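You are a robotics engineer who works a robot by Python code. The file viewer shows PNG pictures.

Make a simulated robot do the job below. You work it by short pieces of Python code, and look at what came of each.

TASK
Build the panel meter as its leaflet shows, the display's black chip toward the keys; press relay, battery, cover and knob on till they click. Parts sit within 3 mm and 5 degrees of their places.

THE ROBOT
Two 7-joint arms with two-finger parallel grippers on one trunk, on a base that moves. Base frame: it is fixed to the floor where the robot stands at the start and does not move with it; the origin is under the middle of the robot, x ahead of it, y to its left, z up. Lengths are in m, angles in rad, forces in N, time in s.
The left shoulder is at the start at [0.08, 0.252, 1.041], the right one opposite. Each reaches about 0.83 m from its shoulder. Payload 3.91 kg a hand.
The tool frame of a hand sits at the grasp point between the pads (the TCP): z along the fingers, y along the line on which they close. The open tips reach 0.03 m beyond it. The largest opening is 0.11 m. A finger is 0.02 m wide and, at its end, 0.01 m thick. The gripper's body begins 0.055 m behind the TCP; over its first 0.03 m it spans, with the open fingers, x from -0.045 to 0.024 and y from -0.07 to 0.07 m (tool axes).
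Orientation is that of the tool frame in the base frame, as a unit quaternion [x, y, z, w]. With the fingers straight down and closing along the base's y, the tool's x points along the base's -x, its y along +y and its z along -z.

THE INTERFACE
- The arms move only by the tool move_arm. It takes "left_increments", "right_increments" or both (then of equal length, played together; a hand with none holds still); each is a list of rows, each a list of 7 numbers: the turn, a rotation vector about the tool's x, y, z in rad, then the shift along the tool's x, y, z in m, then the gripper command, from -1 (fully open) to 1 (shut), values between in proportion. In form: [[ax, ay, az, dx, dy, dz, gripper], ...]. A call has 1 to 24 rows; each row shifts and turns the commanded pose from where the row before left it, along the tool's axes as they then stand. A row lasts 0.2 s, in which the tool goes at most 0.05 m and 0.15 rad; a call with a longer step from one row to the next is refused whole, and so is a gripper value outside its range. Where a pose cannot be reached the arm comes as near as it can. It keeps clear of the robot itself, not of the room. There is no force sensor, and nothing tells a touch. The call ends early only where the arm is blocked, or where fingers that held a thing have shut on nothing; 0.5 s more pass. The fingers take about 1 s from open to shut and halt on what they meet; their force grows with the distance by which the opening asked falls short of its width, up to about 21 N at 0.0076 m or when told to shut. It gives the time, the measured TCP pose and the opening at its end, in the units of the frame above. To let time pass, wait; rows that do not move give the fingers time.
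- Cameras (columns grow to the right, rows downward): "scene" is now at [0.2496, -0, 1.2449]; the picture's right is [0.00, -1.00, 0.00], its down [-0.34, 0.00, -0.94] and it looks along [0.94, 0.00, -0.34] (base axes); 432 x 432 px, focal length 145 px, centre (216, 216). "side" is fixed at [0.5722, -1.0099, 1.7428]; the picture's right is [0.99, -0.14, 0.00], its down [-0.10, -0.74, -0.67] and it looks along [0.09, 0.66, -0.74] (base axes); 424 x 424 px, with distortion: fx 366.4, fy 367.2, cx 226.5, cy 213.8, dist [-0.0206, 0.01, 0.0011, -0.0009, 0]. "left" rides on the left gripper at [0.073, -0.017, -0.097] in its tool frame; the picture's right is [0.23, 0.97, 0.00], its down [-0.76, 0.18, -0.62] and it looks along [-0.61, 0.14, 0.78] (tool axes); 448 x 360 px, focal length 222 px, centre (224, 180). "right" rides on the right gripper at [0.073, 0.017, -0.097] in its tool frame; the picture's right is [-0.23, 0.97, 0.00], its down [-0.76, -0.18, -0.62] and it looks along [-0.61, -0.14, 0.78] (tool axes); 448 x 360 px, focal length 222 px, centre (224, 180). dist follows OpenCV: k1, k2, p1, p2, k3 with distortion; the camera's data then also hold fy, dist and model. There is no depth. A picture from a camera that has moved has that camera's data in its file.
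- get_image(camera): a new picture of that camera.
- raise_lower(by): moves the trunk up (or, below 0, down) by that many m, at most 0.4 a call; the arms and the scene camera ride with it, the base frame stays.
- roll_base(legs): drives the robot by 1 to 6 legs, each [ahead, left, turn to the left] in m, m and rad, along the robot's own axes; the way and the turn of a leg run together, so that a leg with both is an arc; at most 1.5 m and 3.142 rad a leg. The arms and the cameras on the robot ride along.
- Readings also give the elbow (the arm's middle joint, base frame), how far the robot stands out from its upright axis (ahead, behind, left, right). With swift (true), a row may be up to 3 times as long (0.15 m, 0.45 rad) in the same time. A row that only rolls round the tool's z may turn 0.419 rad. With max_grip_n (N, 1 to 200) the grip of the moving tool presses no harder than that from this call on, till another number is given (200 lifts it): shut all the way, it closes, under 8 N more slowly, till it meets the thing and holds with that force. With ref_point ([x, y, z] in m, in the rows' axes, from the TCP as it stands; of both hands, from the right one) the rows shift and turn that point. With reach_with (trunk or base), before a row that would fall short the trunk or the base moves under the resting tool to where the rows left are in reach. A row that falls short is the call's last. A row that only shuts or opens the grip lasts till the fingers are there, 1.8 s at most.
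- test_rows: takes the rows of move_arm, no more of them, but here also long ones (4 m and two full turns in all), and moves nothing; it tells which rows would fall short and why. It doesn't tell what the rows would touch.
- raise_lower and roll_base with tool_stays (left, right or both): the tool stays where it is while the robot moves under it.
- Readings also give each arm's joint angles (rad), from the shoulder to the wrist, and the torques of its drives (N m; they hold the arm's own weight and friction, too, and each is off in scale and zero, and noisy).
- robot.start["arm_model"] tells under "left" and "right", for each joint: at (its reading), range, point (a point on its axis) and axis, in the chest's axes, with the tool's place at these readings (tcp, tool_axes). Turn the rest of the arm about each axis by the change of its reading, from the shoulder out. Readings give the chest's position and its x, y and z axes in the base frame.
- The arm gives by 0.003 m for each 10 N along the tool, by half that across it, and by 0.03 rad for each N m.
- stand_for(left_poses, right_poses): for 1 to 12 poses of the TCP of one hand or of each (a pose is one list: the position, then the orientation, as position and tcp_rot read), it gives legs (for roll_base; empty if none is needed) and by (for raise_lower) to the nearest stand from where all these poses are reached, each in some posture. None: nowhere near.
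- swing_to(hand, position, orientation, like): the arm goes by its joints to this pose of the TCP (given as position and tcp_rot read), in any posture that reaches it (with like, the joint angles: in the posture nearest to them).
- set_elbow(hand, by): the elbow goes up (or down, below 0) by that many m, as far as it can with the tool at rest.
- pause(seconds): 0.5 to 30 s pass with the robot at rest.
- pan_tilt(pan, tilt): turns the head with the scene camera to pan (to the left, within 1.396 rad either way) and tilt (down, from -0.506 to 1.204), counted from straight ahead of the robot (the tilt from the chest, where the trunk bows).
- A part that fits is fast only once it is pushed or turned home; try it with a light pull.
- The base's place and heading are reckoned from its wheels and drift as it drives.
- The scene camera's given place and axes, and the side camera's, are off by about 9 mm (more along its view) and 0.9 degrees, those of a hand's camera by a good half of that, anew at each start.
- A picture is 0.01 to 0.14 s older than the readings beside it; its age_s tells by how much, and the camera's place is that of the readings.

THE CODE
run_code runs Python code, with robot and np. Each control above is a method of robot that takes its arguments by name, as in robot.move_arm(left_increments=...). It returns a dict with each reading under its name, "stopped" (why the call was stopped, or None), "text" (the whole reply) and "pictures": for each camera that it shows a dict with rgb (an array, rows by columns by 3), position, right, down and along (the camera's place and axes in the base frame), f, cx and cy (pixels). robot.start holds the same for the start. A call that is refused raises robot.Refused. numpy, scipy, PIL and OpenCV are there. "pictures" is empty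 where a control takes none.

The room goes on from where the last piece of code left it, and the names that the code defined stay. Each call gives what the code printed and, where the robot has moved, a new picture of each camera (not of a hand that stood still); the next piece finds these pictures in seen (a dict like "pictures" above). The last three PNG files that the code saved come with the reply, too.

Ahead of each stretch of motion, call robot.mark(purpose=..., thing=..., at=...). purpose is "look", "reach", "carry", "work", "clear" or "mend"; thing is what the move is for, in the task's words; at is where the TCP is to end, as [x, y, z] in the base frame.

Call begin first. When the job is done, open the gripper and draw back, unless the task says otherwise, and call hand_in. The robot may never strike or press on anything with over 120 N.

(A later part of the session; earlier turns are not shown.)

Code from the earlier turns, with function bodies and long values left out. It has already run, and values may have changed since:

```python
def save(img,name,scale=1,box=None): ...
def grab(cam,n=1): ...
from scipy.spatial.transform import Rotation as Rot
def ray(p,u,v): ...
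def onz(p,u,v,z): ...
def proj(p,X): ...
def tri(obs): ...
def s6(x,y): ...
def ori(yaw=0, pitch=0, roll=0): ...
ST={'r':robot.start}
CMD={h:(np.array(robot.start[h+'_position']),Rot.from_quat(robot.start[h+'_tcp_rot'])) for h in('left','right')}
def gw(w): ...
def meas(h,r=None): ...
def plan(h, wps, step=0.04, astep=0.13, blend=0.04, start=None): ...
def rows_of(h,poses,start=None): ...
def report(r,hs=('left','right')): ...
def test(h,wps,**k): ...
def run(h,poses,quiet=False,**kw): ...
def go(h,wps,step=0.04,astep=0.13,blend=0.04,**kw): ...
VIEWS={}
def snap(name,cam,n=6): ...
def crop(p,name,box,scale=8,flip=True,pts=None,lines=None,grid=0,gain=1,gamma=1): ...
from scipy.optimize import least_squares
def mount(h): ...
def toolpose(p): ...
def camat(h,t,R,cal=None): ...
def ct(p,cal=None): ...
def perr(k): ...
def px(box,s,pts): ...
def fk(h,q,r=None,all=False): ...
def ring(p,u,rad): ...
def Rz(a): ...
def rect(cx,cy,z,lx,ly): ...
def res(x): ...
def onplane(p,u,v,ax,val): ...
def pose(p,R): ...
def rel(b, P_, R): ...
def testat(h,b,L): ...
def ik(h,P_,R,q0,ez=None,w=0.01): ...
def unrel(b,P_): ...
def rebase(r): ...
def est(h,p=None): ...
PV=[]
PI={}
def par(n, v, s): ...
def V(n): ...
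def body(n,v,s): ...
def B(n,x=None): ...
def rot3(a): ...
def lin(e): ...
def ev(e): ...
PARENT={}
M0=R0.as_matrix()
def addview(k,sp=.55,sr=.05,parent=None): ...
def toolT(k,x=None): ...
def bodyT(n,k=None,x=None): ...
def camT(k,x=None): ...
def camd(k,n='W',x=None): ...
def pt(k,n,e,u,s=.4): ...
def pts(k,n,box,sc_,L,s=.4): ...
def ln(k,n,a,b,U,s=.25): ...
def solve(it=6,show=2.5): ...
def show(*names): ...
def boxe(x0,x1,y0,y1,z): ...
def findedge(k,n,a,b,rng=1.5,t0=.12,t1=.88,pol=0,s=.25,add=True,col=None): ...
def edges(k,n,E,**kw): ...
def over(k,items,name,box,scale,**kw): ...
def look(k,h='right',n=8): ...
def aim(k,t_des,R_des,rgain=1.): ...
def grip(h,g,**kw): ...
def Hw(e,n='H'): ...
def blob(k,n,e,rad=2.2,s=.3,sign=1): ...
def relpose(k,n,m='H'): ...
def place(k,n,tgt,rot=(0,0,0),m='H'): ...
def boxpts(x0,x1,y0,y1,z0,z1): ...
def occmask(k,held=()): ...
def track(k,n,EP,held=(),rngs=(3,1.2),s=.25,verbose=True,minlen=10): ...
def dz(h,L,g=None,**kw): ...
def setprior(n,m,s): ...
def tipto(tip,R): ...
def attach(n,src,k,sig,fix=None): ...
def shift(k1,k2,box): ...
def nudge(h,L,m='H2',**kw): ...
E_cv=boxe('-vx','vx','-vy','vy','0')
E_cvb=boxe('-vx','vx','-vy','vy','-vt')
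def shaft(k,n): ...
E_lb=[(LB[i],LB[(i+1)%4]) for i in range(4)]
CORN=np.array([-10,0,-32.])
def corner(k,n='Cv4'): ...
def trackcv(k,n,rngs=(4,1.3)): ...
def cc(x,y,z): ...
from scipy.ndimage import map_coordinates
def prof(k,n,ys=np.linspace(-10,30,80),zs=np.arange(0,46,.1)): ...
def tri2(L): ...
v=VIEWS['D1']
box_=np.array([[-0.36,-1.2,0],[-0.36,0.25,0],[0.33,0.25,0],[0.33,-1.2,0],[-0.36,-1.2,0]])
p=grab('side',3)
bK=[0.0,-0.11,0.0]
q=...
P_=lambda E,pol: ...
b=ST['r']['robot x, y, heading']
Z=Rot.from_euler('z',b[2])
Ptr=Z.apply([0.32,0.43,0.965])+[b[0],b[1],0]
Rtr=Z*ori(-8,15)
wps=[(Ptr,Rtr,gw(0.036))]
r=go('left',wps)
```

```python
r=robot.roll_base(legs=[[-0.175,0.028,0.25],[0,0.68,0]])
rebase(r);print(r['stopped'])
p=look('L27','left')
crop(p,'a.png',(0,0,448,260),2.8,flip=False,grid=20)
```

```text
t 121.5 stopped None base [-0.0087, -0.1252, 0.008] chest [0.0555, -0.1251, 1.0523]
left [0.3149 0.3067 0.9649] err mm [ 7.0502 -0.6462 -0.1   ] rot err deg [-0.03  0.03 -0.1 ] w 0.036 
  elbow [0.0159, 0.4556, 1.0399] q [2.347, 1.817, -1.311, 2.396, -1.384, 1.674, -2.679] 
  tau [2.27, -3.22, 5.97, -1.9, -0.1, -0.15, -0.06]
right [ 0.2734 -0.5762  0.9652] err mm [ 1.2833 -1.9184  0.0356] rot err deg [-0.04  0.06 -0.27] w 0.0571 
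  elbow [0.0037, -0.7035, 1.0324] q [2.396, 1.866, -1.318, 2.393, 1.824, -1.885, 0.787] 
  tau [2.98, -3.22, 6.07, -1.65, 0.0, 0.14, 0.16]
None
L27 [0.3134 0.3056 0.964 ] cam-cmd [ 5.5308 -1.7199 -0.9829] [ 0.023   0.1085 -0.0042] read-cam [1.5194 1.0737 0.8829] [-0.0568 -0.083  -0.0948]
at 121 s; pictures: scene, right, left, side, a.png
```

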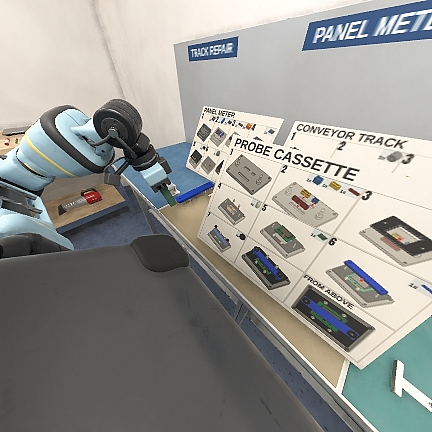

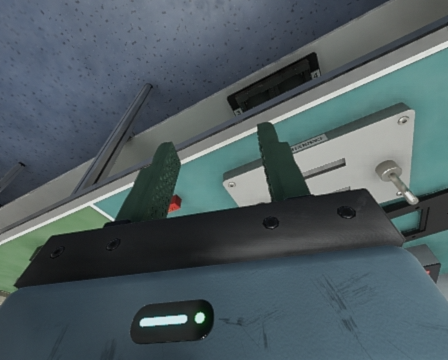

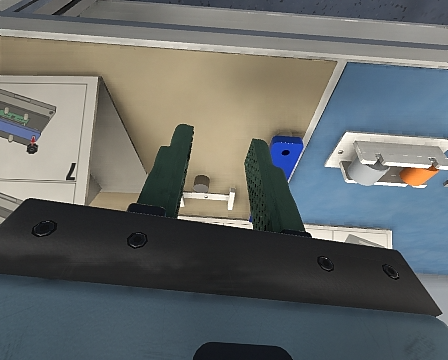

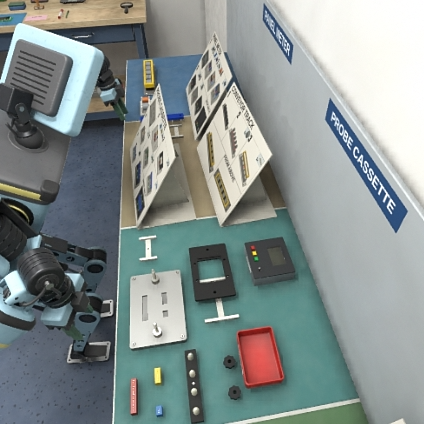

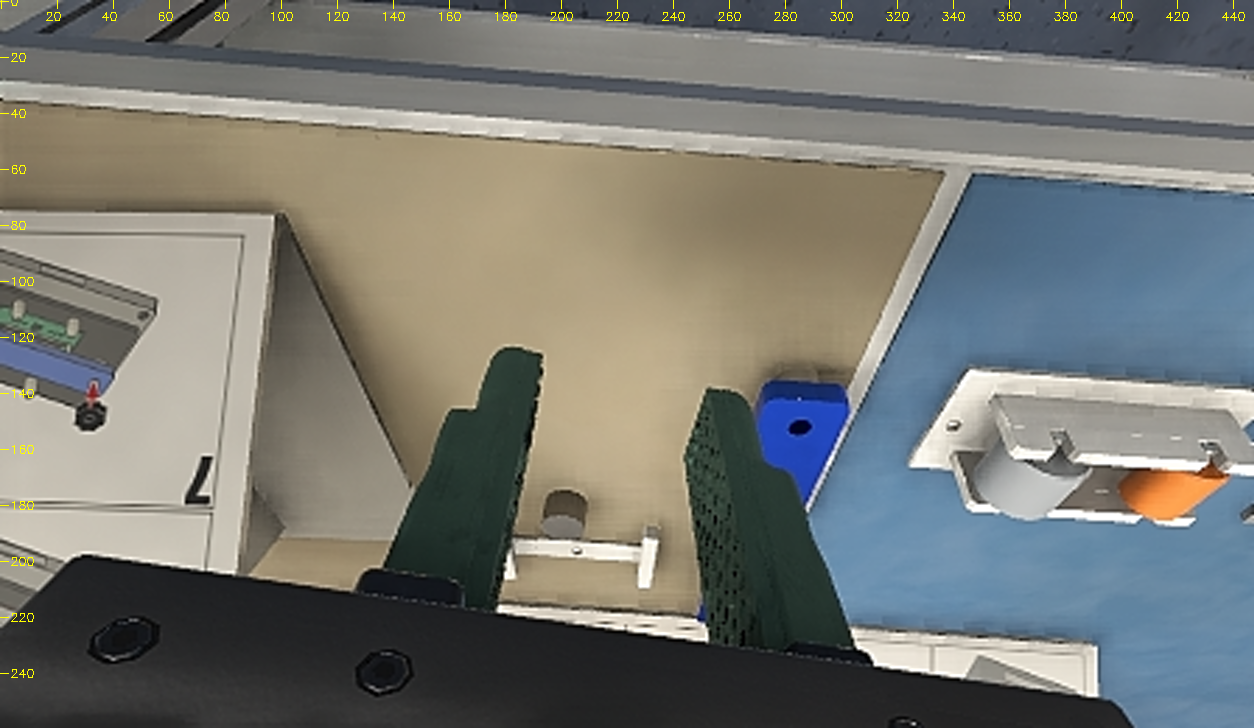

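```python
for h in ('left','right'): CMD[h]=est(h)
VIEWS['L27']['cmd']=CMD['left']
crop(VIEWS['L27'],'a.png',(175,165,245,215),16,flip=False,grid=5,gamma=.8)
q=camd('L27','W')
print(onz(q,201,187,864.3),onz(q,101,76,849),onz(q,147,173,849),onz(q,84,204,1000))
```

```text
[475.7595 284.9934 864.3   ] [333.9454 192.5667 849.    ] [475.0385 206.6309 849.    ] [ 292.8541  257.3673 1000.    ]
at 121 s; pictures: a.png
```

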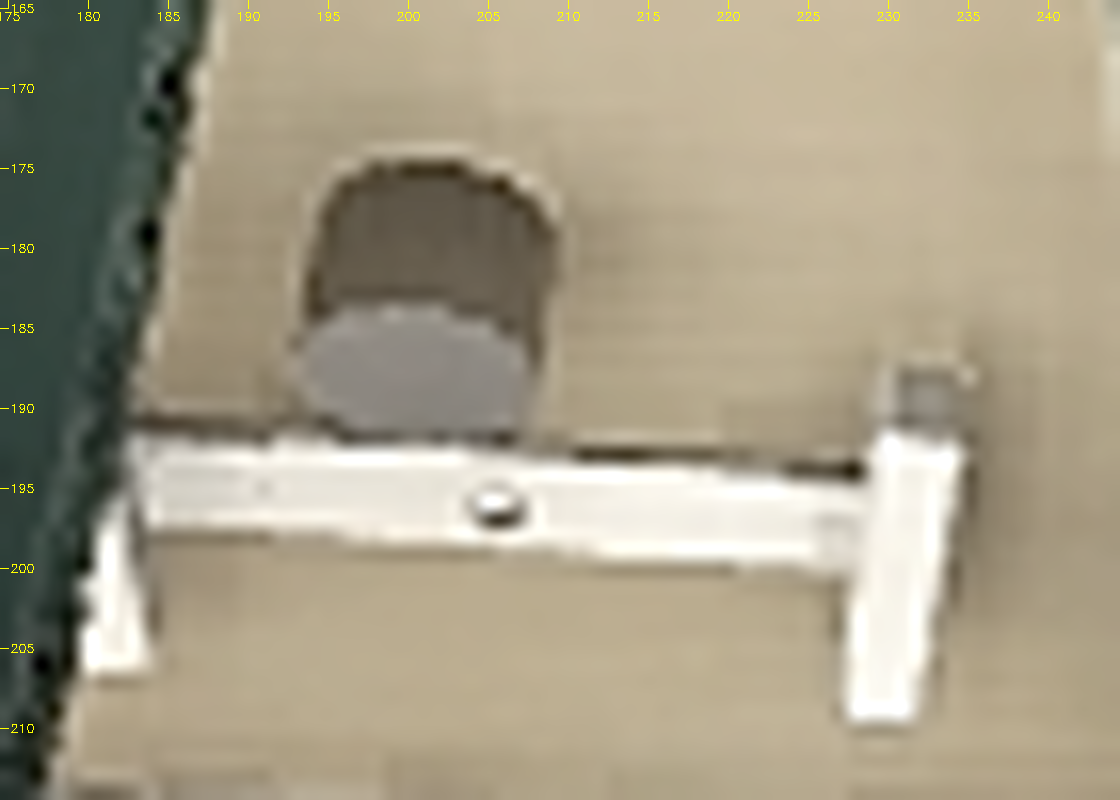

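```python
K=onz(q,200.3,187.7,864.3);print(K)
Rk=ori(-12,17);RT=Rk.as_matrix()@M0.T
tg=np.r_[K[:2],859.5]-RT@np.array([-2,0,-26.4]);print(tg,tg+RT@CORN)
pre=tg+RT@np.array([0,0,30])
wps=[(np.array([0.43,0.296,0.945]),Rk,gw(0.034)),(pre/1e3,Rk,gw(0.033))]
print(test('left',wps))
r=go('left',wps,step=0.035)
p=look('L28','left')
crop(p,'a.png',(120,70,320,220),6,flip=False,grid=10,gamma=.8)
```

```text
[477.6517 284.0137 864.3   ]
[471.9726 285.2208 885.3312] [471.77   285.2639 851.8057]
every row is in reach
t 122.9 stopped None base [-0.0087, -0.1254, 0.008] chest [0.0555, -0.1256, 1.0523]
left [0.4634 0.2868 0.9122] err mm [ 0.0069 -0.2445 -1.8203] rot err deg [ 0.07 -0.13 -0.18] w 0.0333 
  elbow [0.1448, 0.4533, 1.047] q [2.143, 1.429, -1.389, 2.054, -1.613, 1.45, -2.73] 
  tau [8.97, -0.1, 7.83, -0.7, -0.18, -0.28, -0.1]
L28 [0.4618 0.2884 0.9129] cam-cmd [-1.5573  1.3924 -1.1279] [ 0.0134 -0.0643 -0.0561] read-cam [ 1.5641 -1.6369 -0.6924] [ 0.0518 -0.0668 -0.1242]
at 123 s; pictures: scene, left, side, a.png
```

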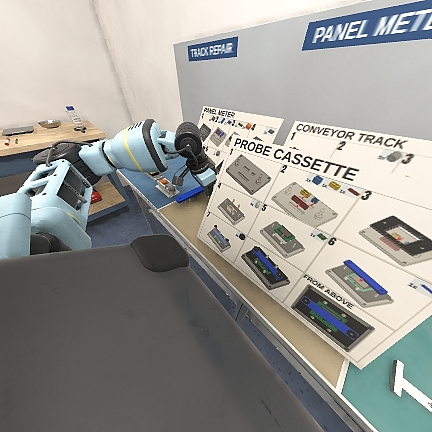

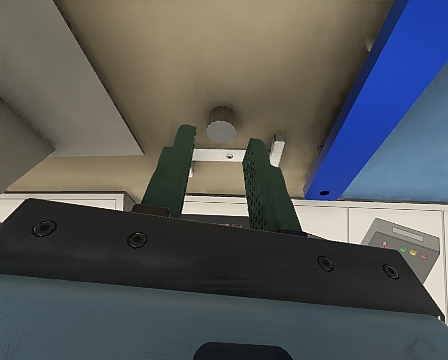

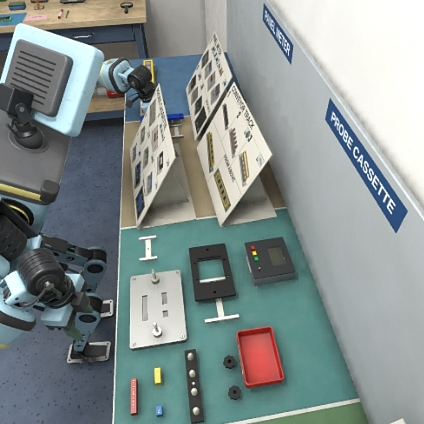

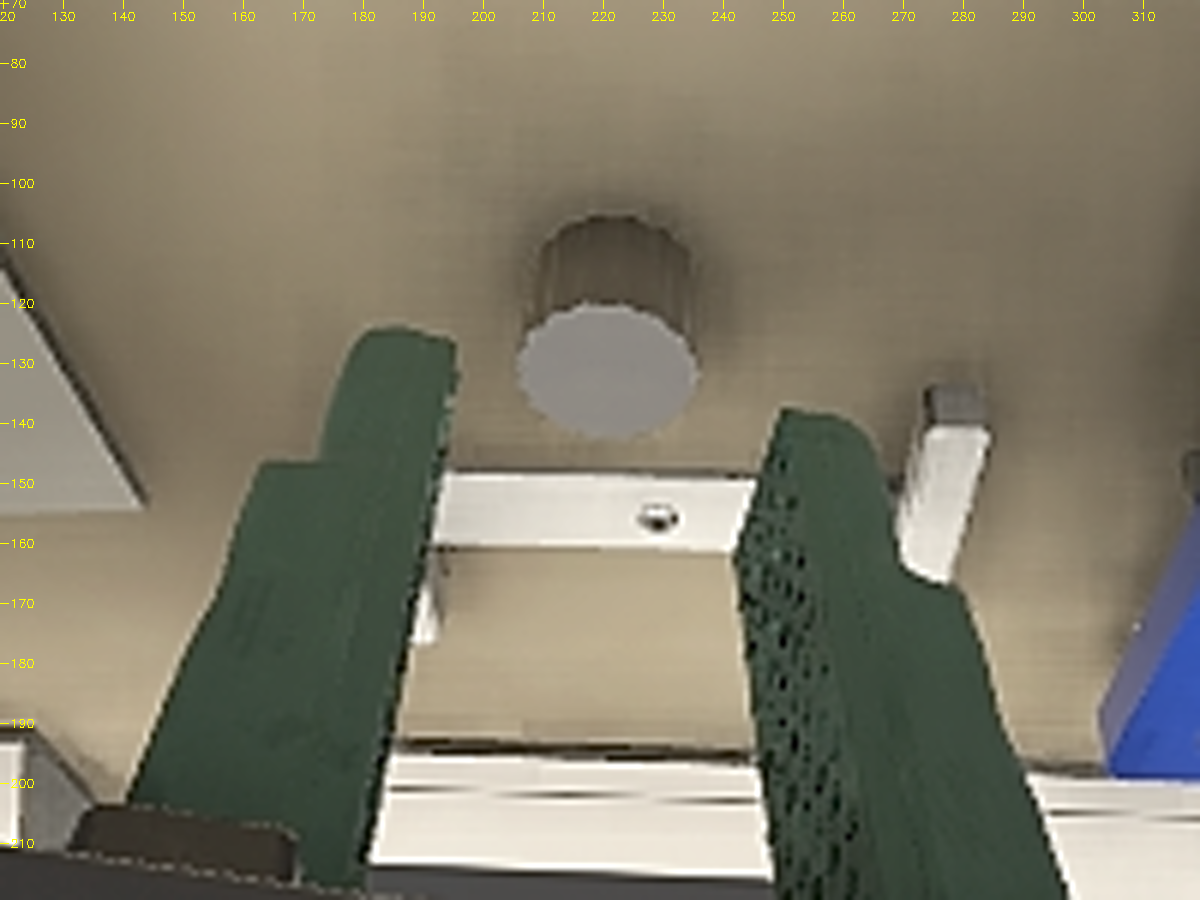

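```python
from scipy.ndimage import gaussian_filter1d
def circ(c,r,a,Rm=np.eye(3)): a=np.radians(a);return np.array(c)+(np.c_[r*np.cos(a),r*np.sin(a),0*a])@Rm.T
def cedge(q,c,r,angs,col,rng=2,Rm=np.eye(3)):
    im=np.asarray(q['rgb'],float)@np.array(col,float);out=[];of=np.arange(-rng-1,rng+1.01,.1)
    for a in angs:
        prof_=0
        for da in (-5,-2.5,0,2.5,5):
            u=proj(q,circ(c,r,np.array([a+da-1.,a+da,a+da+1.]),Rm));t=u[2]-u[0];n=np.array([t[1],-t[0]]);n/=np.linalg.norm(n)
            if n@(u[1]-proj(q,np.array(c,float))[0])<0:n=-n
            X=u[1]+of[:,None]*n;prof_=prof_+map_coordinates(im,[X[:,1],X[:,0]],order=3)/5
            if da==0:u0,n0=u[1],n
        g=gaussian_filter1d(-np.gradient(prof_)*10,3);g[np.abs(of)>rng]=-1e9;j=g.argmax()
        if abs(of[j])<rng-.05:out.append((u0+of[j]*n0,g[j]))
    return np.array([o[0] for o in out]),np.array([o[1] for o in out])
def cdist(q,c,r,U,Rm=np.eye(3)):
    C=proj(q,circ(c,r,np.arange(0,360,1.),Rm));c0=C.mean(0);o=[]
    for u in U:
        j=np.linalg.norm(C-u,axis=1).argmin();t=C[(j+1)%360]-C[j-1];n=np.array([t[1],-t[0]]);n/=np.linalg.norm(n)
        if n@(C[j]-c0)<0:n=-n
        o.append((u-C[j])@n)
    return np.array(o)
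q=camd('L28','W');K=onz(q,220.8,131.2,864.3);x=np.r_[K[:2],10.7,16]
for it in range(2):
    Ut,gt=cedge(q,[x[0],x[1],848.3+x[3]],x[2],np.arange(0,360,12),(0,0,1))
    Ub,gb=cedge(q,[x[0],x[1],848.3],x[2],np.arange(110,240,12),(-.33,-.33,-.33))
    s=least_squares(lambda x:np.r_[cdist(q,[x[0],x[1],848.3+x[3]],x[2],Ut),cdist(q,[x[0],x[1],848.3],x[2],Ub)],x,loss='soft_l1',f_scale=.3,diff_step=1e-6);x=s.x
print(x,np.std(s.fun),gt.round(),gb.round())
crop(VIEWS['L28'],'a.png',(195,98,247,150),18,flip=False,pts=np.r_[Ut,Ub],lines=[proj(q,circ([x[0],x[1],z],x[2],np.arange(0,361,5.))) for z in (848.3,848.3+x[3])])
KX=x
for u,z in [((272,140.5),860),((193,148.5),852),((188,176),860),((192.5,176),860),((144,154),849)]:print(onz(q,*u,z))
```

```text
[477.6    285.1301  10.7614  15.8864] 0.37959514537630984 [16. 13. 16.  7.  7.  9. 13. 29. 34. 52. 56. 65. 64. 66. 73. 89. 71. 77. 63. 52. 48. 41. 26. 20. 24. 19. 24. 12. 13. 17.] [14. 17. 19. 23. 23. 37. 34. 43. 37. 33. 28.]
[488.1921 324.2124 860.    ]
[510.0936 259.6834 852.    ]
[541.179  252.3615 860.    ]
[540.8139 256.8141 860.    ]
[524.1174 211.1291 849.    ]
at 123 s; pictures: a.png
```

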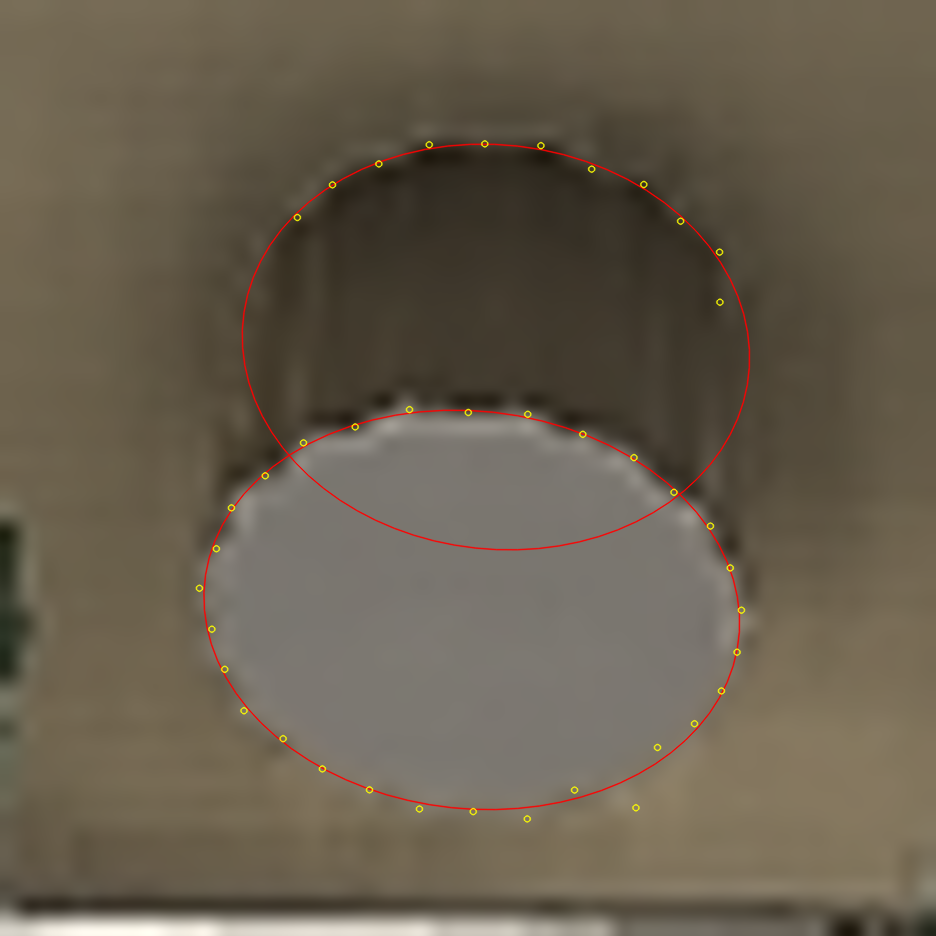

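```python
tg=np.r_[KX[:2],859.5]-RT@np.array([-2,0,-26.4])
P=aim('L28',tg,RT)
r=go('left',[(P[0],CMD['left'][1],gw(0.033))],step=0.012)
r=grip('left',1.0)
p=look('L29','left')
q=camd('L29','W');x=KX
crop(p,'a.png',(170,80,270,170),10,flip=False,grid=10,gamma=.7,lines=[proj(q,circ([x[0],x[1],z],x[2],np.arange(0,361,5.))) for z in (848.3,848.3+x[3])])
crop(p,'b.png',(170,80,270,170),10,flip=False,grid=10,gamma=.7)
R_,t_=toolT('L29');print(t_,t_+R_@CORN)
```

```text
shift [  9.46  -1.44 -27.28] turn [-0.03  0.08  0.09]
t 124.5 stopped None base [-0.0087, -0.1254, 0.008] chest [0.0554, -0.1256, 1.0523]
left [0.4729 0.2889 0.8864] err mm [ 0.0475  3.3004 -0.3361] rot err deg [-0.05  0.01 -0.07] w 0.0333 
  elbow [0.1516, 0.4531, 1.0434] q [2.089, 1.412, -1.412, 2.032, -1.655, 1.388, -2.731] 
  tau [9.55, 0.4, 7.88, -0.68, -0.03, -0.09, -0.12]
t 125.1 stopped None base [-0.0087, -0.1254, 0.008] chest [0.0555, -0.1256, 1.0523]
left [0.4727 0.2872 0.8872] err mm [-0.1525  1.6004  0.4639] rot err deg [-0.05  0.01 -0.07] w 0.0202 
  elbow [0.1495, 0.4514, 1.0402] q [2.091, 1.41, -1.412, 2.032, -1.656, 1.388, -2.731] 
  tau [8.86, 0.87, 7.64, -0.21, -0.05, -0.2, -0.1]
L29 [0.4718 0.2878 0.8881] cam-cmd [-1.0141  2.2271  1.4103] [ 0.1024  0.0164 -0.0108] read-cam [ 0.8616 -0.6267 -0.9464] [-0.1532 -0.0042 -0.0635]
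[472.183  287.576  887.7678] [471.9714 287.6567 854.2425]
at 125 s; pictures: scene, left, side, a.png, b.png
```

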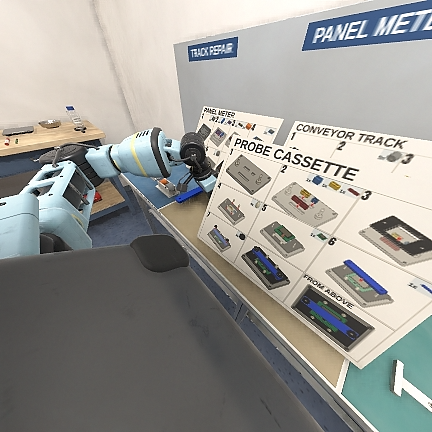

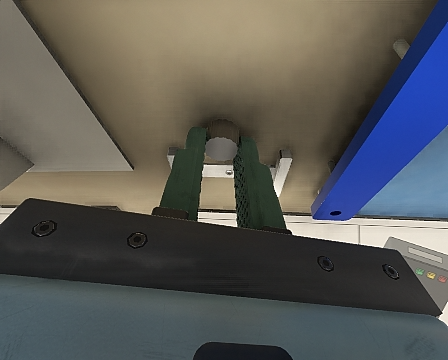

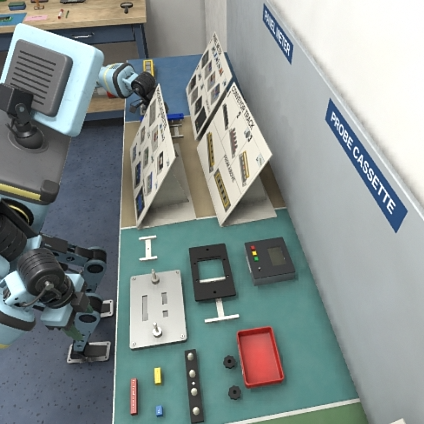

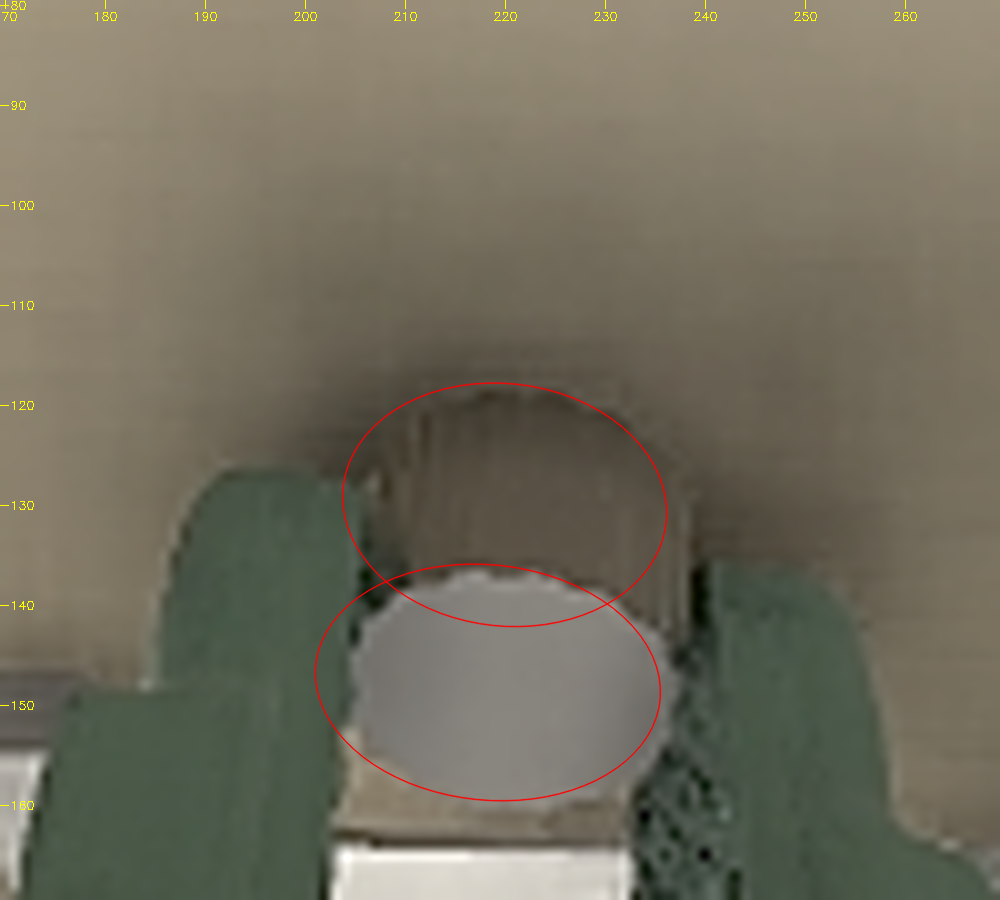

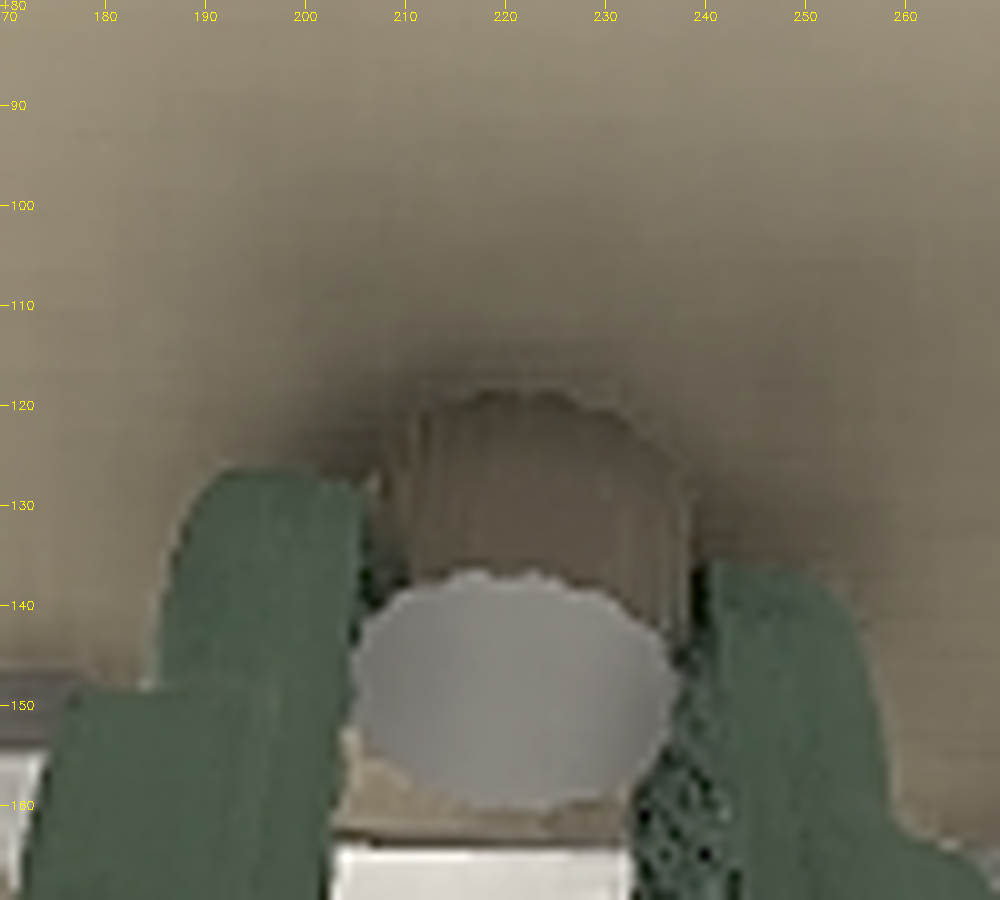

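```python
q=camd('L29','W');x=np.r_[onz(q,220.2,148.5,848.3+KX[3])[:2],KX[2],KX[3]]
AT=np.r_[np.arange(115,235,10),np.arange(-50,40,10)];AB=np.arange(125,225,10)
for it in range(3):
    Ut,gt=cedge(q,[x[0],x[1],848.3+x[3]],x[2],AT,(-.3,0,1),rng=1.5)
    Ub,gb=cedge(q,[x[0],x[1],848.3],x[2],AB,(-.33,-.33,-.33),rng=1.5)
    s=least_squares(lambda x:np.r_[cdist(q,[x[0],x[1],848.3+x[3]],x[2],Ut),cdist(q,[x[0],x[1],848.3],x[2],Ub)],x,loss='soft_l1',f_scale=.3,diff_step=1e-6);x=s.x
print(x,np.std(s.fun),gt.round(),gb.round())
crop(VIEWS['L29'],'a.png',(195,112,247,166),18,flip=False,pts=np.r_[Ut,Ub],lines=[proj(q,circ([x[0],x[1],z],x[2],np.arange(0,361,5.))) for z in (848.3,848.3+x[3])])
body('Kn',[x[0],x[1],848.3,0,0,-12],[.1]*6);attach('KnH','Kn','L29',[.3]*6)
print(bodyT('KnH')[0]@[0,0,11]+bodyT('KnH')[1])
t1=np.asarray(VIEWS['L28']['rgb'])[140:170,125:155];t2=np.asarray(VIEWS['L29']['rgb'])[155:185,115:145]
crop(VIEWS['L28'],'b.png',(125,125,295,180),8,flip=False,grid=5);crop(VIEWS['L29'],'c.png',(125,140,295,195),8,flip=False,grid=5)
```

```text
[478.2024 286.4191  10.8196  16.0442] 0.29053432349969194 [29. 31. 36. 38. 38. 36. 28. 29. 36. 30. 46. 41.  8. 11.  8. 10. 19. 21. 24. 24. 26.] [ 7.  9. 17. 14. 15. 14. 16. 17.  9.  6.]
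KnH [ -5.6592   0.0817 -39.5379  -0.0514  16.9717   0.0279]
[ -2.4484   0.0931 -29.017 ]
at 125 s; pictures: a.png, b.png, c.png
```

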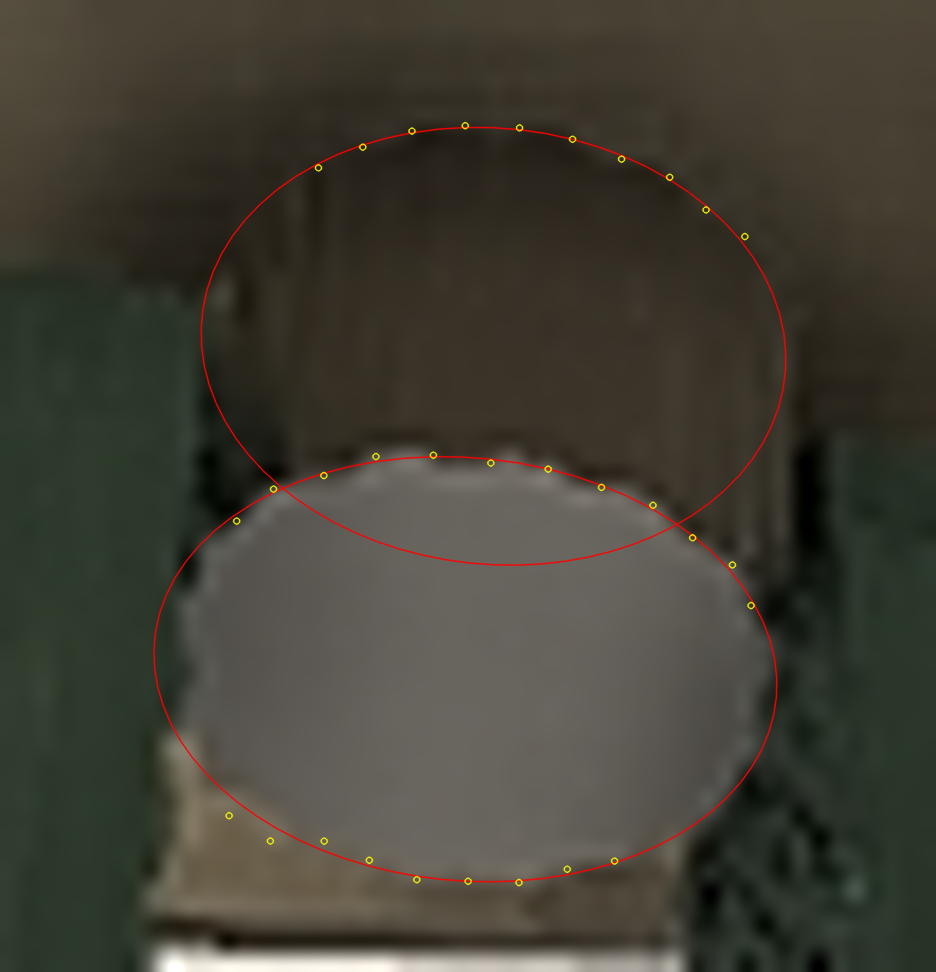

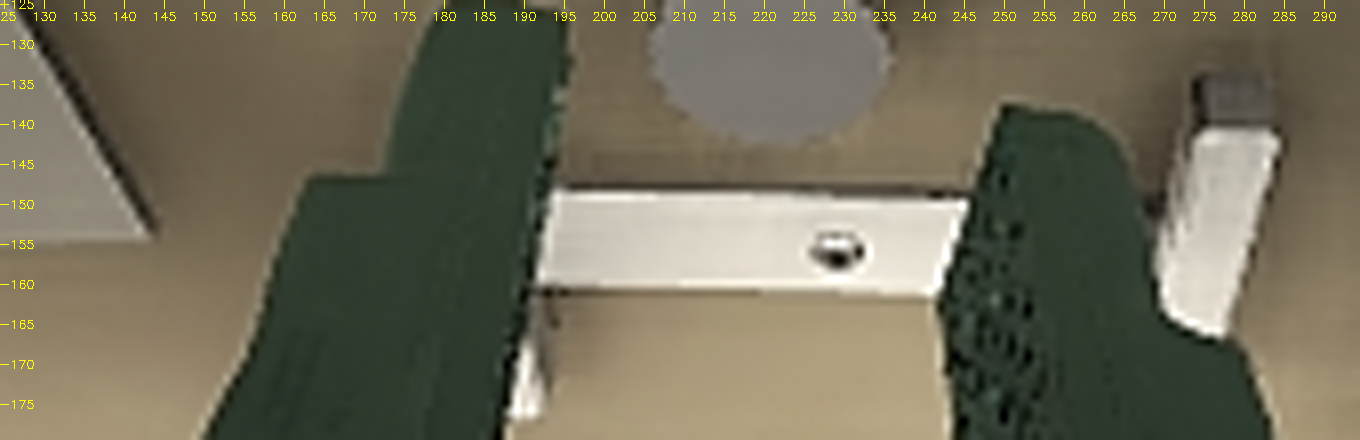

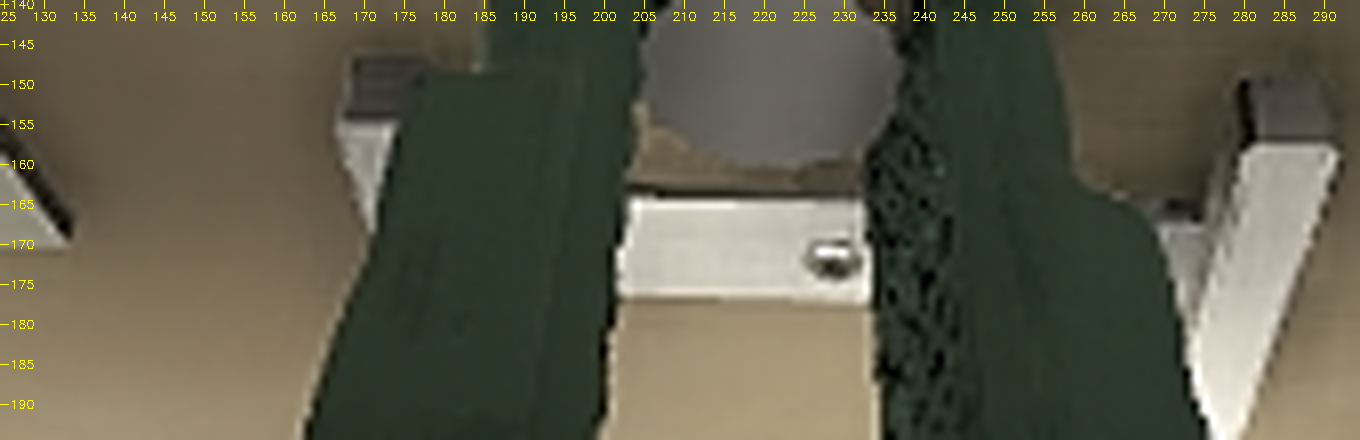

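```python
for k,us in (('L28',[(143.3,154.2),(229,155.8),(274,140.3),(284.3,141)]),('L29',[(133.3,169.9),(228.5,171.8),(280,157.2),(291.7,157.8)])):
    q=camd(k,'W');X=[onz(q,*u,z) for u,z in zip(us,(851,851,857,857))];print(k,np.round(X,1).tolist(),np.linalg.norm(X[0]-X[2]))
robot.mark(purpose='carry',thing='knob',at=[0.714,-0.446,0.93])
b=ST['r']['robot x, y, heading'];Z=Rot.from_euler('z',b[2])
Ptr=Z.apply([0.32,0.43,0.97])+[b[0],b[1],0];Rtr=Z*ori(-8,17)
c=CMD['left'][0]
wps=[(c+[-0.012,0.004,0.05],None,1.0),(Ptr,Rtr,1.0)]
print(test('left',wps))
r=go('left',wps,step=0.035)
if not r['stopped'] and r['left_gripper_width']>0.018:
    r=robot.roll_base(legs=[[0,-0.665,0],[0.175,-0.028,-0.25]])
    rebase(r);print(r['stopped'])
    for h in ('left','right'): CMD[h]=est(h)
p=look('L30','left')
over('L30',[('CvS3',E_cv),('H6',E_lb)],'a.png',(170,100,400,240),5,gamma=.7)
```

```text
L28 [[522.1, 211.6, 851.0], [518.9, 291.5, 851.0], [490.9, 326.5, 857.0], [491.2, 334.5, 857.0]] 119.16061170278253
L29 [[522.9, 212.3, 851.0], [519.3, 291.8, 851.0], [491.5, 327.0, 857.0], [491.6, 335.0, 857.0]] 118.99512124175614
every row is in reach
t 126.8 stopped None base [-0.0087, -0.1254, 0.008] chest [0.0554, -0.1256, 1.0523]
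left [0.307  0.3094 0.9706] err mm [-0.8498  2.2538  0.6   ] rot err deg [-0.23 -0.04 -0.26] w 0.0202 
  elbow [-0.0006, 0.4523, 1.0365] q [2.36, 1.862, -1.292, 2.414, -1.372, 1.656, -2.707] 
  tau [1.09, -3.7, 5.55, -2.2, -0.08, -0.06, -0.05]
t 138.7 stopped stopped in leg 2: the robot was blocked (the scanner: something stands in the base's way); the commanded pose is now the measured one base [0.1637, -0.8262, -0.194] chest [0.2271, -0.8404, 1.0527]
left [ 0.561  -0.4659  0.9702] err mm [0.4052 0.0577 0.2   ] rot err deg [0.18 0.07 0.06] w 0.0202 
  elbow [0.2901, -0.2631, 1.0346] q [2.358, 1.857, -1.29, 2.412, -1.374, 1.66, -2.704] 
  tau [1.66, -3.23, 5.8, -2.1, -0.12, -0.19, -0.07]
right [ 0.3519 -1.3262  0.9642] err mm [ 2.0534 -1.4763 -0.3412] rot err deg [ 0.   -0.1   0.06] w 0.0571 
  elbow [0.0624, -1.4004, 1.0337] q [2.396, 1.866, -1.318, 2.393, 1.824, -1.885, 0.787] 
  tau [2.75, -3.0, 6.0, -1.64, 0.01, 0.14, 0.19]
stopped in leg 2: the robot was blocked (the scanner: something stands in the base's way); the commanded pose is now the measured one
L30 [ 0.5592 -0.4671  0.9695] cam-cmd [-0.7195 -0.4614 -0.2779] [-0.067   0.0123 -0.0043] read-cam [1.7988 1.1535 0.6947] [ 0.2234 -0.0409  0.0145]
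at 139 s; pictures: scene, right, left, side, a.png
```

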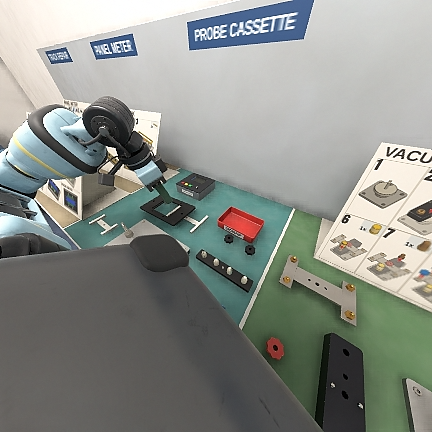

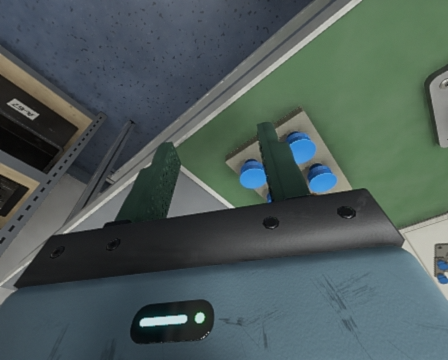

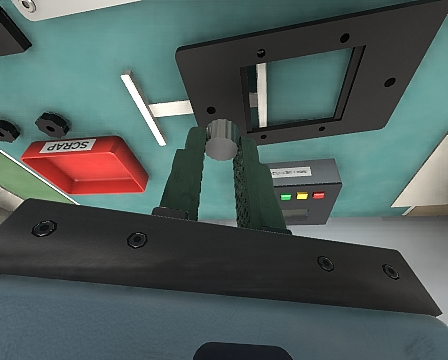

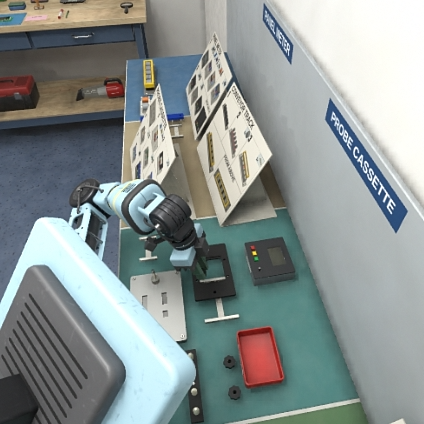

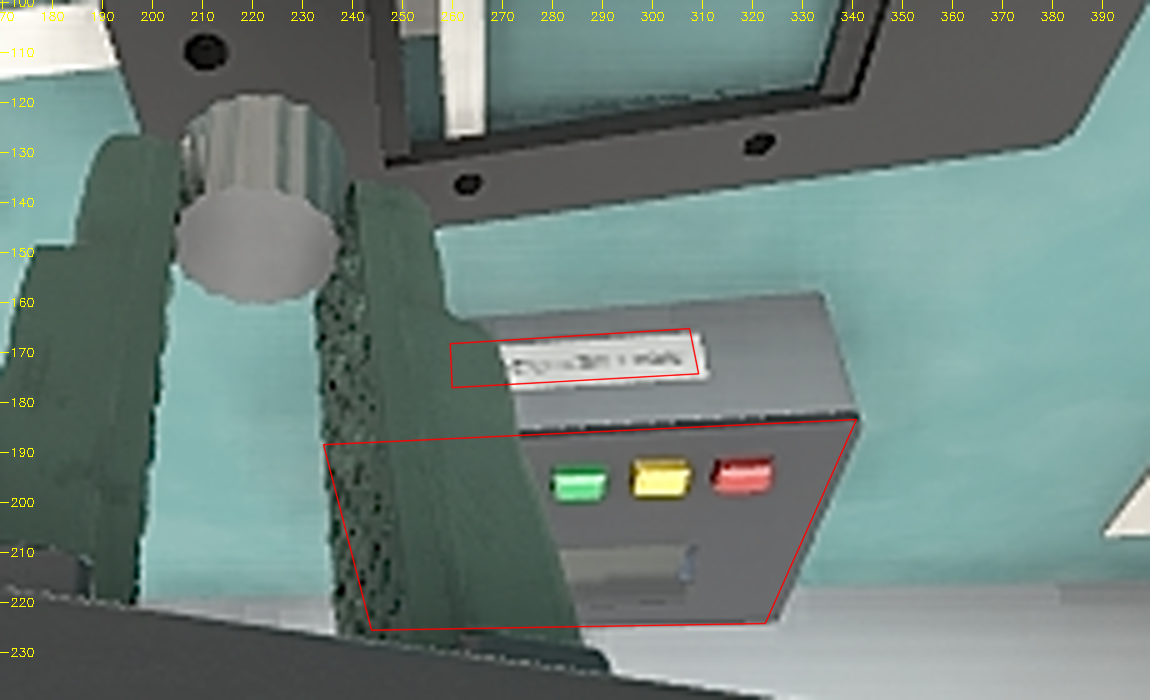

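```python
body('H7',B('H6')+[1.5,2,0,0,0,0],[4,4,.4,.1,.1,1])
PARENT['CvF']='H7';body('CvF',[0,0,40,0,0,0],[.08,.08,.12,.03,.03,.03])
track('L30','H7',P_(E_lb[:3],1),rngs=(2.5,1.2),minlen=6)
track('L30','CvF',[(E_cv[1],-1),(E_cv[2],-1)],rngs=(2,1.2),minlen=6)
print(B('H7'))
sx,sy=PV[PI['sx']],PV[PI['sy']];print(sx,sy)
P=place('L30','KnH',[sx,sy,66],m='H7');print(P[0])
wps=[(P[0]+[-0.03,-0.003,0.012],P[1],1.0),(P[0],P[1],1.0)]
print(test('left',wps))
r=go('left',wps,step=0.03,blend=0.02)
p=look('L31','left')
over('L31',[('CvF',E_cv),('H7',E_lb+['sx,sy,sz'])],'a.png',(150,20,440,230),4,gamma=.6)
crop(p,'b.png',(190,90,256,166),14,flip=False,grid=5,gamma=.6)
```

```text
L30 H7 ['170/0.3', '182/-0.4', '183/-0.2']
rms 0.54 1776
L30 H7 ['170/0.0', '183/0.0', '183/0.0']
rms 0.54 1776
L30 CvF ['110/-0.2', '169/0.4']
rms 0.54 1780
L30 CvF ['108/0.0', '168/0.1']
rms 0.54 1780
[ 759.5912 -402.8462  848.2851   -0.0169   -0.0454    3.9394]
-39.10662556870955 -38.09532793708215
shift [157.1   22.56 -16.27] turn [ 0.04 -0.11 22.98]
[ 0.717  -0.444   0.9535]
every row is in reach
t 140.5 stopped None base [0.1637, -0.8262, -0.194] chest [0.2269, -0.8404, 1.0527]
left [ 0.716  -0.4418  0.9549] err mm [-1.0204  2.2292  1.3829] rot err deg [-0.04 -0.15 -0.09] w 0.0202 
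  elbow [0.4134, -0.2856, 1.0506] q [2.182, 1.489, -1.309, 1.95, -1.658, 1.614, -2.435] 
  tau [8.12, -0.51, 7.54, -0.47, -0.19, -0.18, -0.02]
L31 [ 0.7148 -0.4424  0.9541] cam-cmd [-2.2584  1.6736  0.6028] [-0.0846 -0.031  -0.1044] read-cam [1.238  0.5556 0.7801] [ 0.0474 -0.1207  0.0153]
at 141 s; pictures: scene, left, side, a.png, b.png
```

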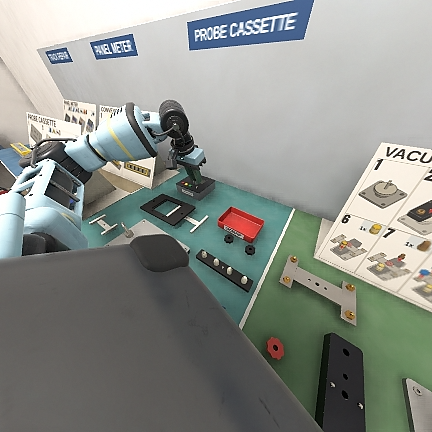

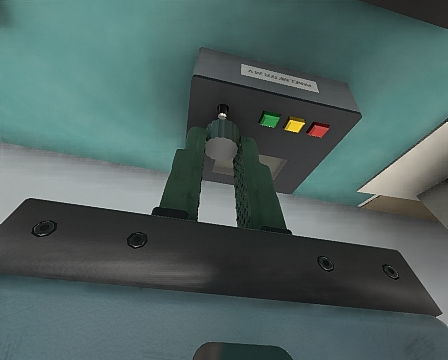

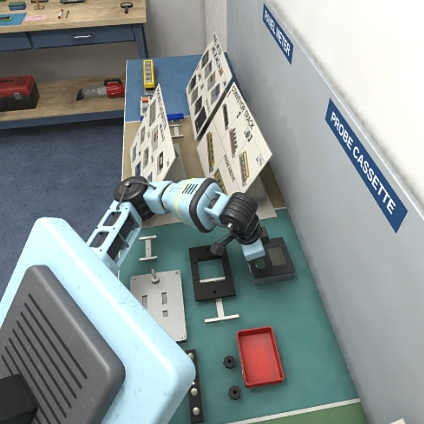

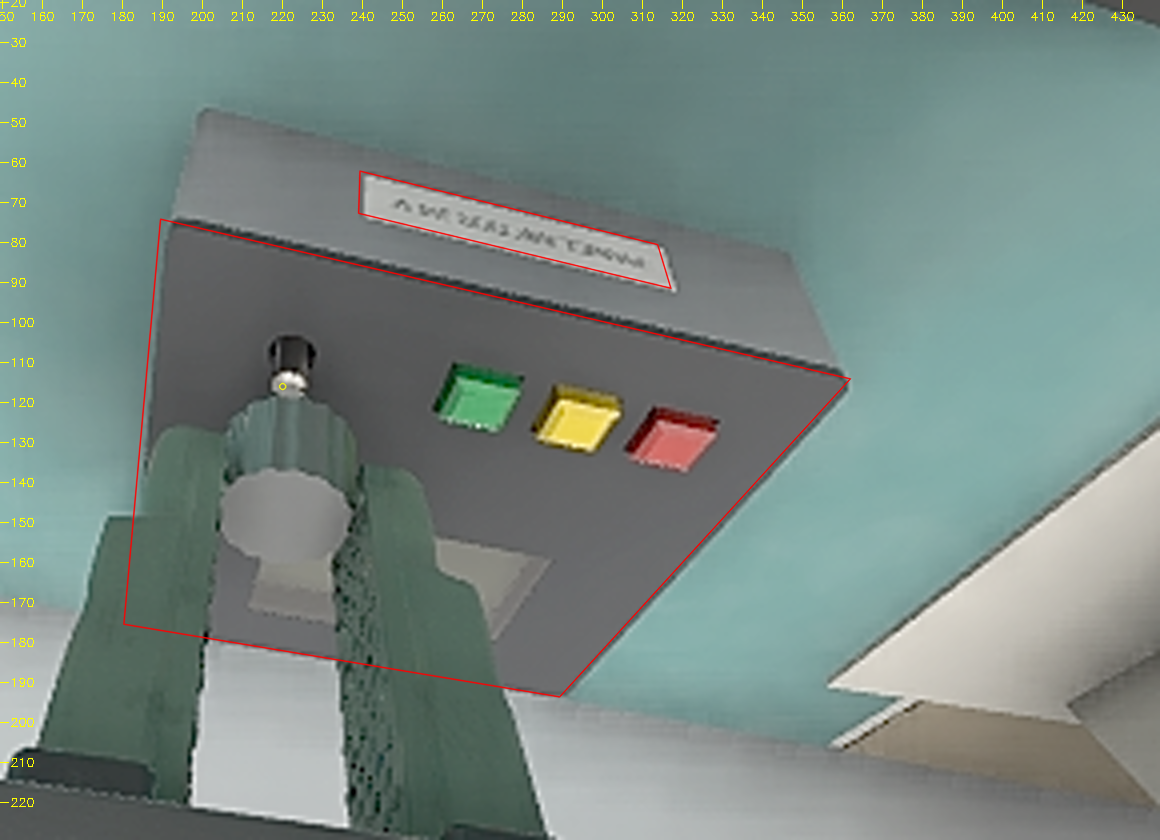

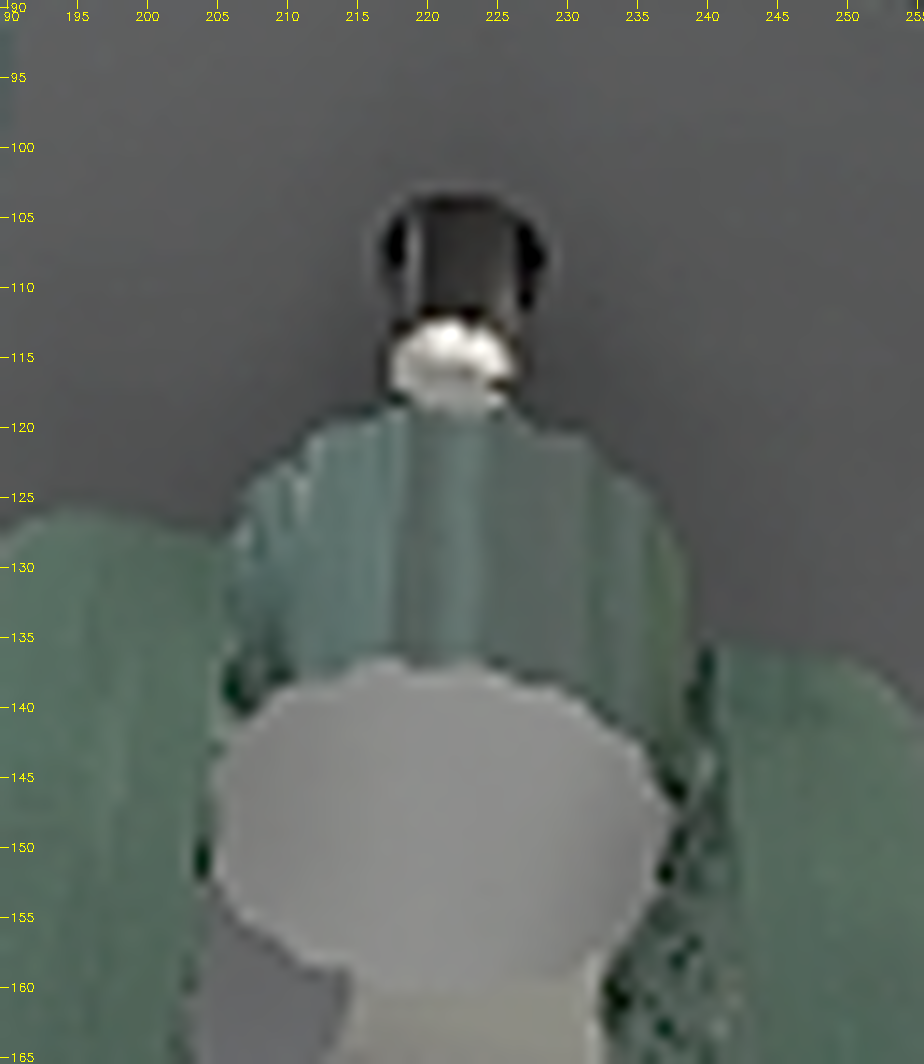

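```python
KB=[('KnH',boxpts(-11,11,-11,11,0,16))]
def trackH(k,n='H7',c='CvF',rngs=(2.5,1.2)):
    for rng in rngs:
        track(k,n,P_(E_lb,1),rngs=(rng,),minlen=6)
        track(k,c,[(E_cvb[0],-1),(E_cv[1],-1),(E_cv[2],-1),(E_cv[3],-1)],held=KB,rngs=(rng,),minlen=6)
trackH('L31')
print(B('H7'),B('CvF'));print(relpose('L31','KnH','H7'))
# shaft top (bright chamfer disc) in three views
for k,n in (('L25','H6'),('L26','H6'),('L24','H5'),('L31','H7')):
    q=camd(k,n);x=np.array([sx,sy,3.0])
    for it in range(2):
        U,g_=cedge(q,[x[0],x[1],49.3],x[2],np.arange(0,360,20) if k!='L31' else np.arange(70,291,20),(.33,.33,.33),rng=1.8)
        x=least_squares(lambda x:cdist(q,[x[0],x[1],49.3],x[2],U),x,loss='soft_l1',f_scale=.3,diff_step=1e-5).x
    y=np.array([sx,sy,4.0])
    for it in range(2):
        U,g_=cedge(q,[y[0],y[1],40],y[2],np.arange(80,281,15),(-.33,-.33,-.33),rng=1.8)
        y=least_squares(lambda y:cdist(q,[y[0],y[1],40],y[2],U),y,loss='soft_l1',f_scale=.3,diff_step=1e-5).x
    print(k,'shaft',x.round(2),'hole',y.round(2))
def fitknob(k):
    q=camd(k,'KnH');x=np.zeros(2)
    Ut,gt=cedge(q,[0,0,16],10.8,np.arange(125,235,10),(1,-.5,0),rng=2)
    return np.median(cdist(q,[0,0,16],10.8,Ut)).round(2)
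print([fitknob(k) for k in ('L29','L30','L31')])
for k,f in (('L30','a.png'),('L31','b.png')):
    q=camd(k,'KnH');crop(VIEWS[k],f,(195,100,247,166),16,flip=False,gamma=.6,lines=[proj(q,circ([0,0,z],10.8,np.arange(0,361,5.))) for z in (0,16)]+[proj(q,[[0,0,16],[0,0,-26]])])
```

```text
L31 H7 ['128/0.5', '124/-1.1', '133/-0.5', '120/1.3']
rms 0.54 1788
L31 CvF ['100/0.1', '124/-0.2', '117/-0.1', '48/0.1']
rms 0.53 1796
L31 H7 ['129/0.1', '142/-0.1', '134/0.0', '132/-0.1']
rms 0.53 1796
L31 CvF ['100/0.0', '124/0.0', '117/0.0', '48/0.0']
rms 0.53 1796
[ 759.6818 -402.1413  848.3829   -0.0098   -0.0462    4.0382] [-0.0033  0.0032 39.9783  0.0006  0.0016  0.0003]
(array([-40.8957, -37.1899,  66.2602]), array([-0.086 , -0.0399, -0.2004]))
L25 shaft [-39.54 -37.82   2.89] hole [-39.13 -37.81   4.33]
L26 shaft [-39.46 -38.1    2.91] hole [-39.15 -38.06   4.26]
L24 shaft [-39.28 -37.95   2.96] hole [-37.67 -38.72   4.35]
L31 shaft [-39.4  -38.15   2.97] hole [-39.   -38.01   4.33]
[np.float64(0.0), np.float64(-0.2), np.float64(-0.1)]
at 141 s; pictures: a.png, b.png
```

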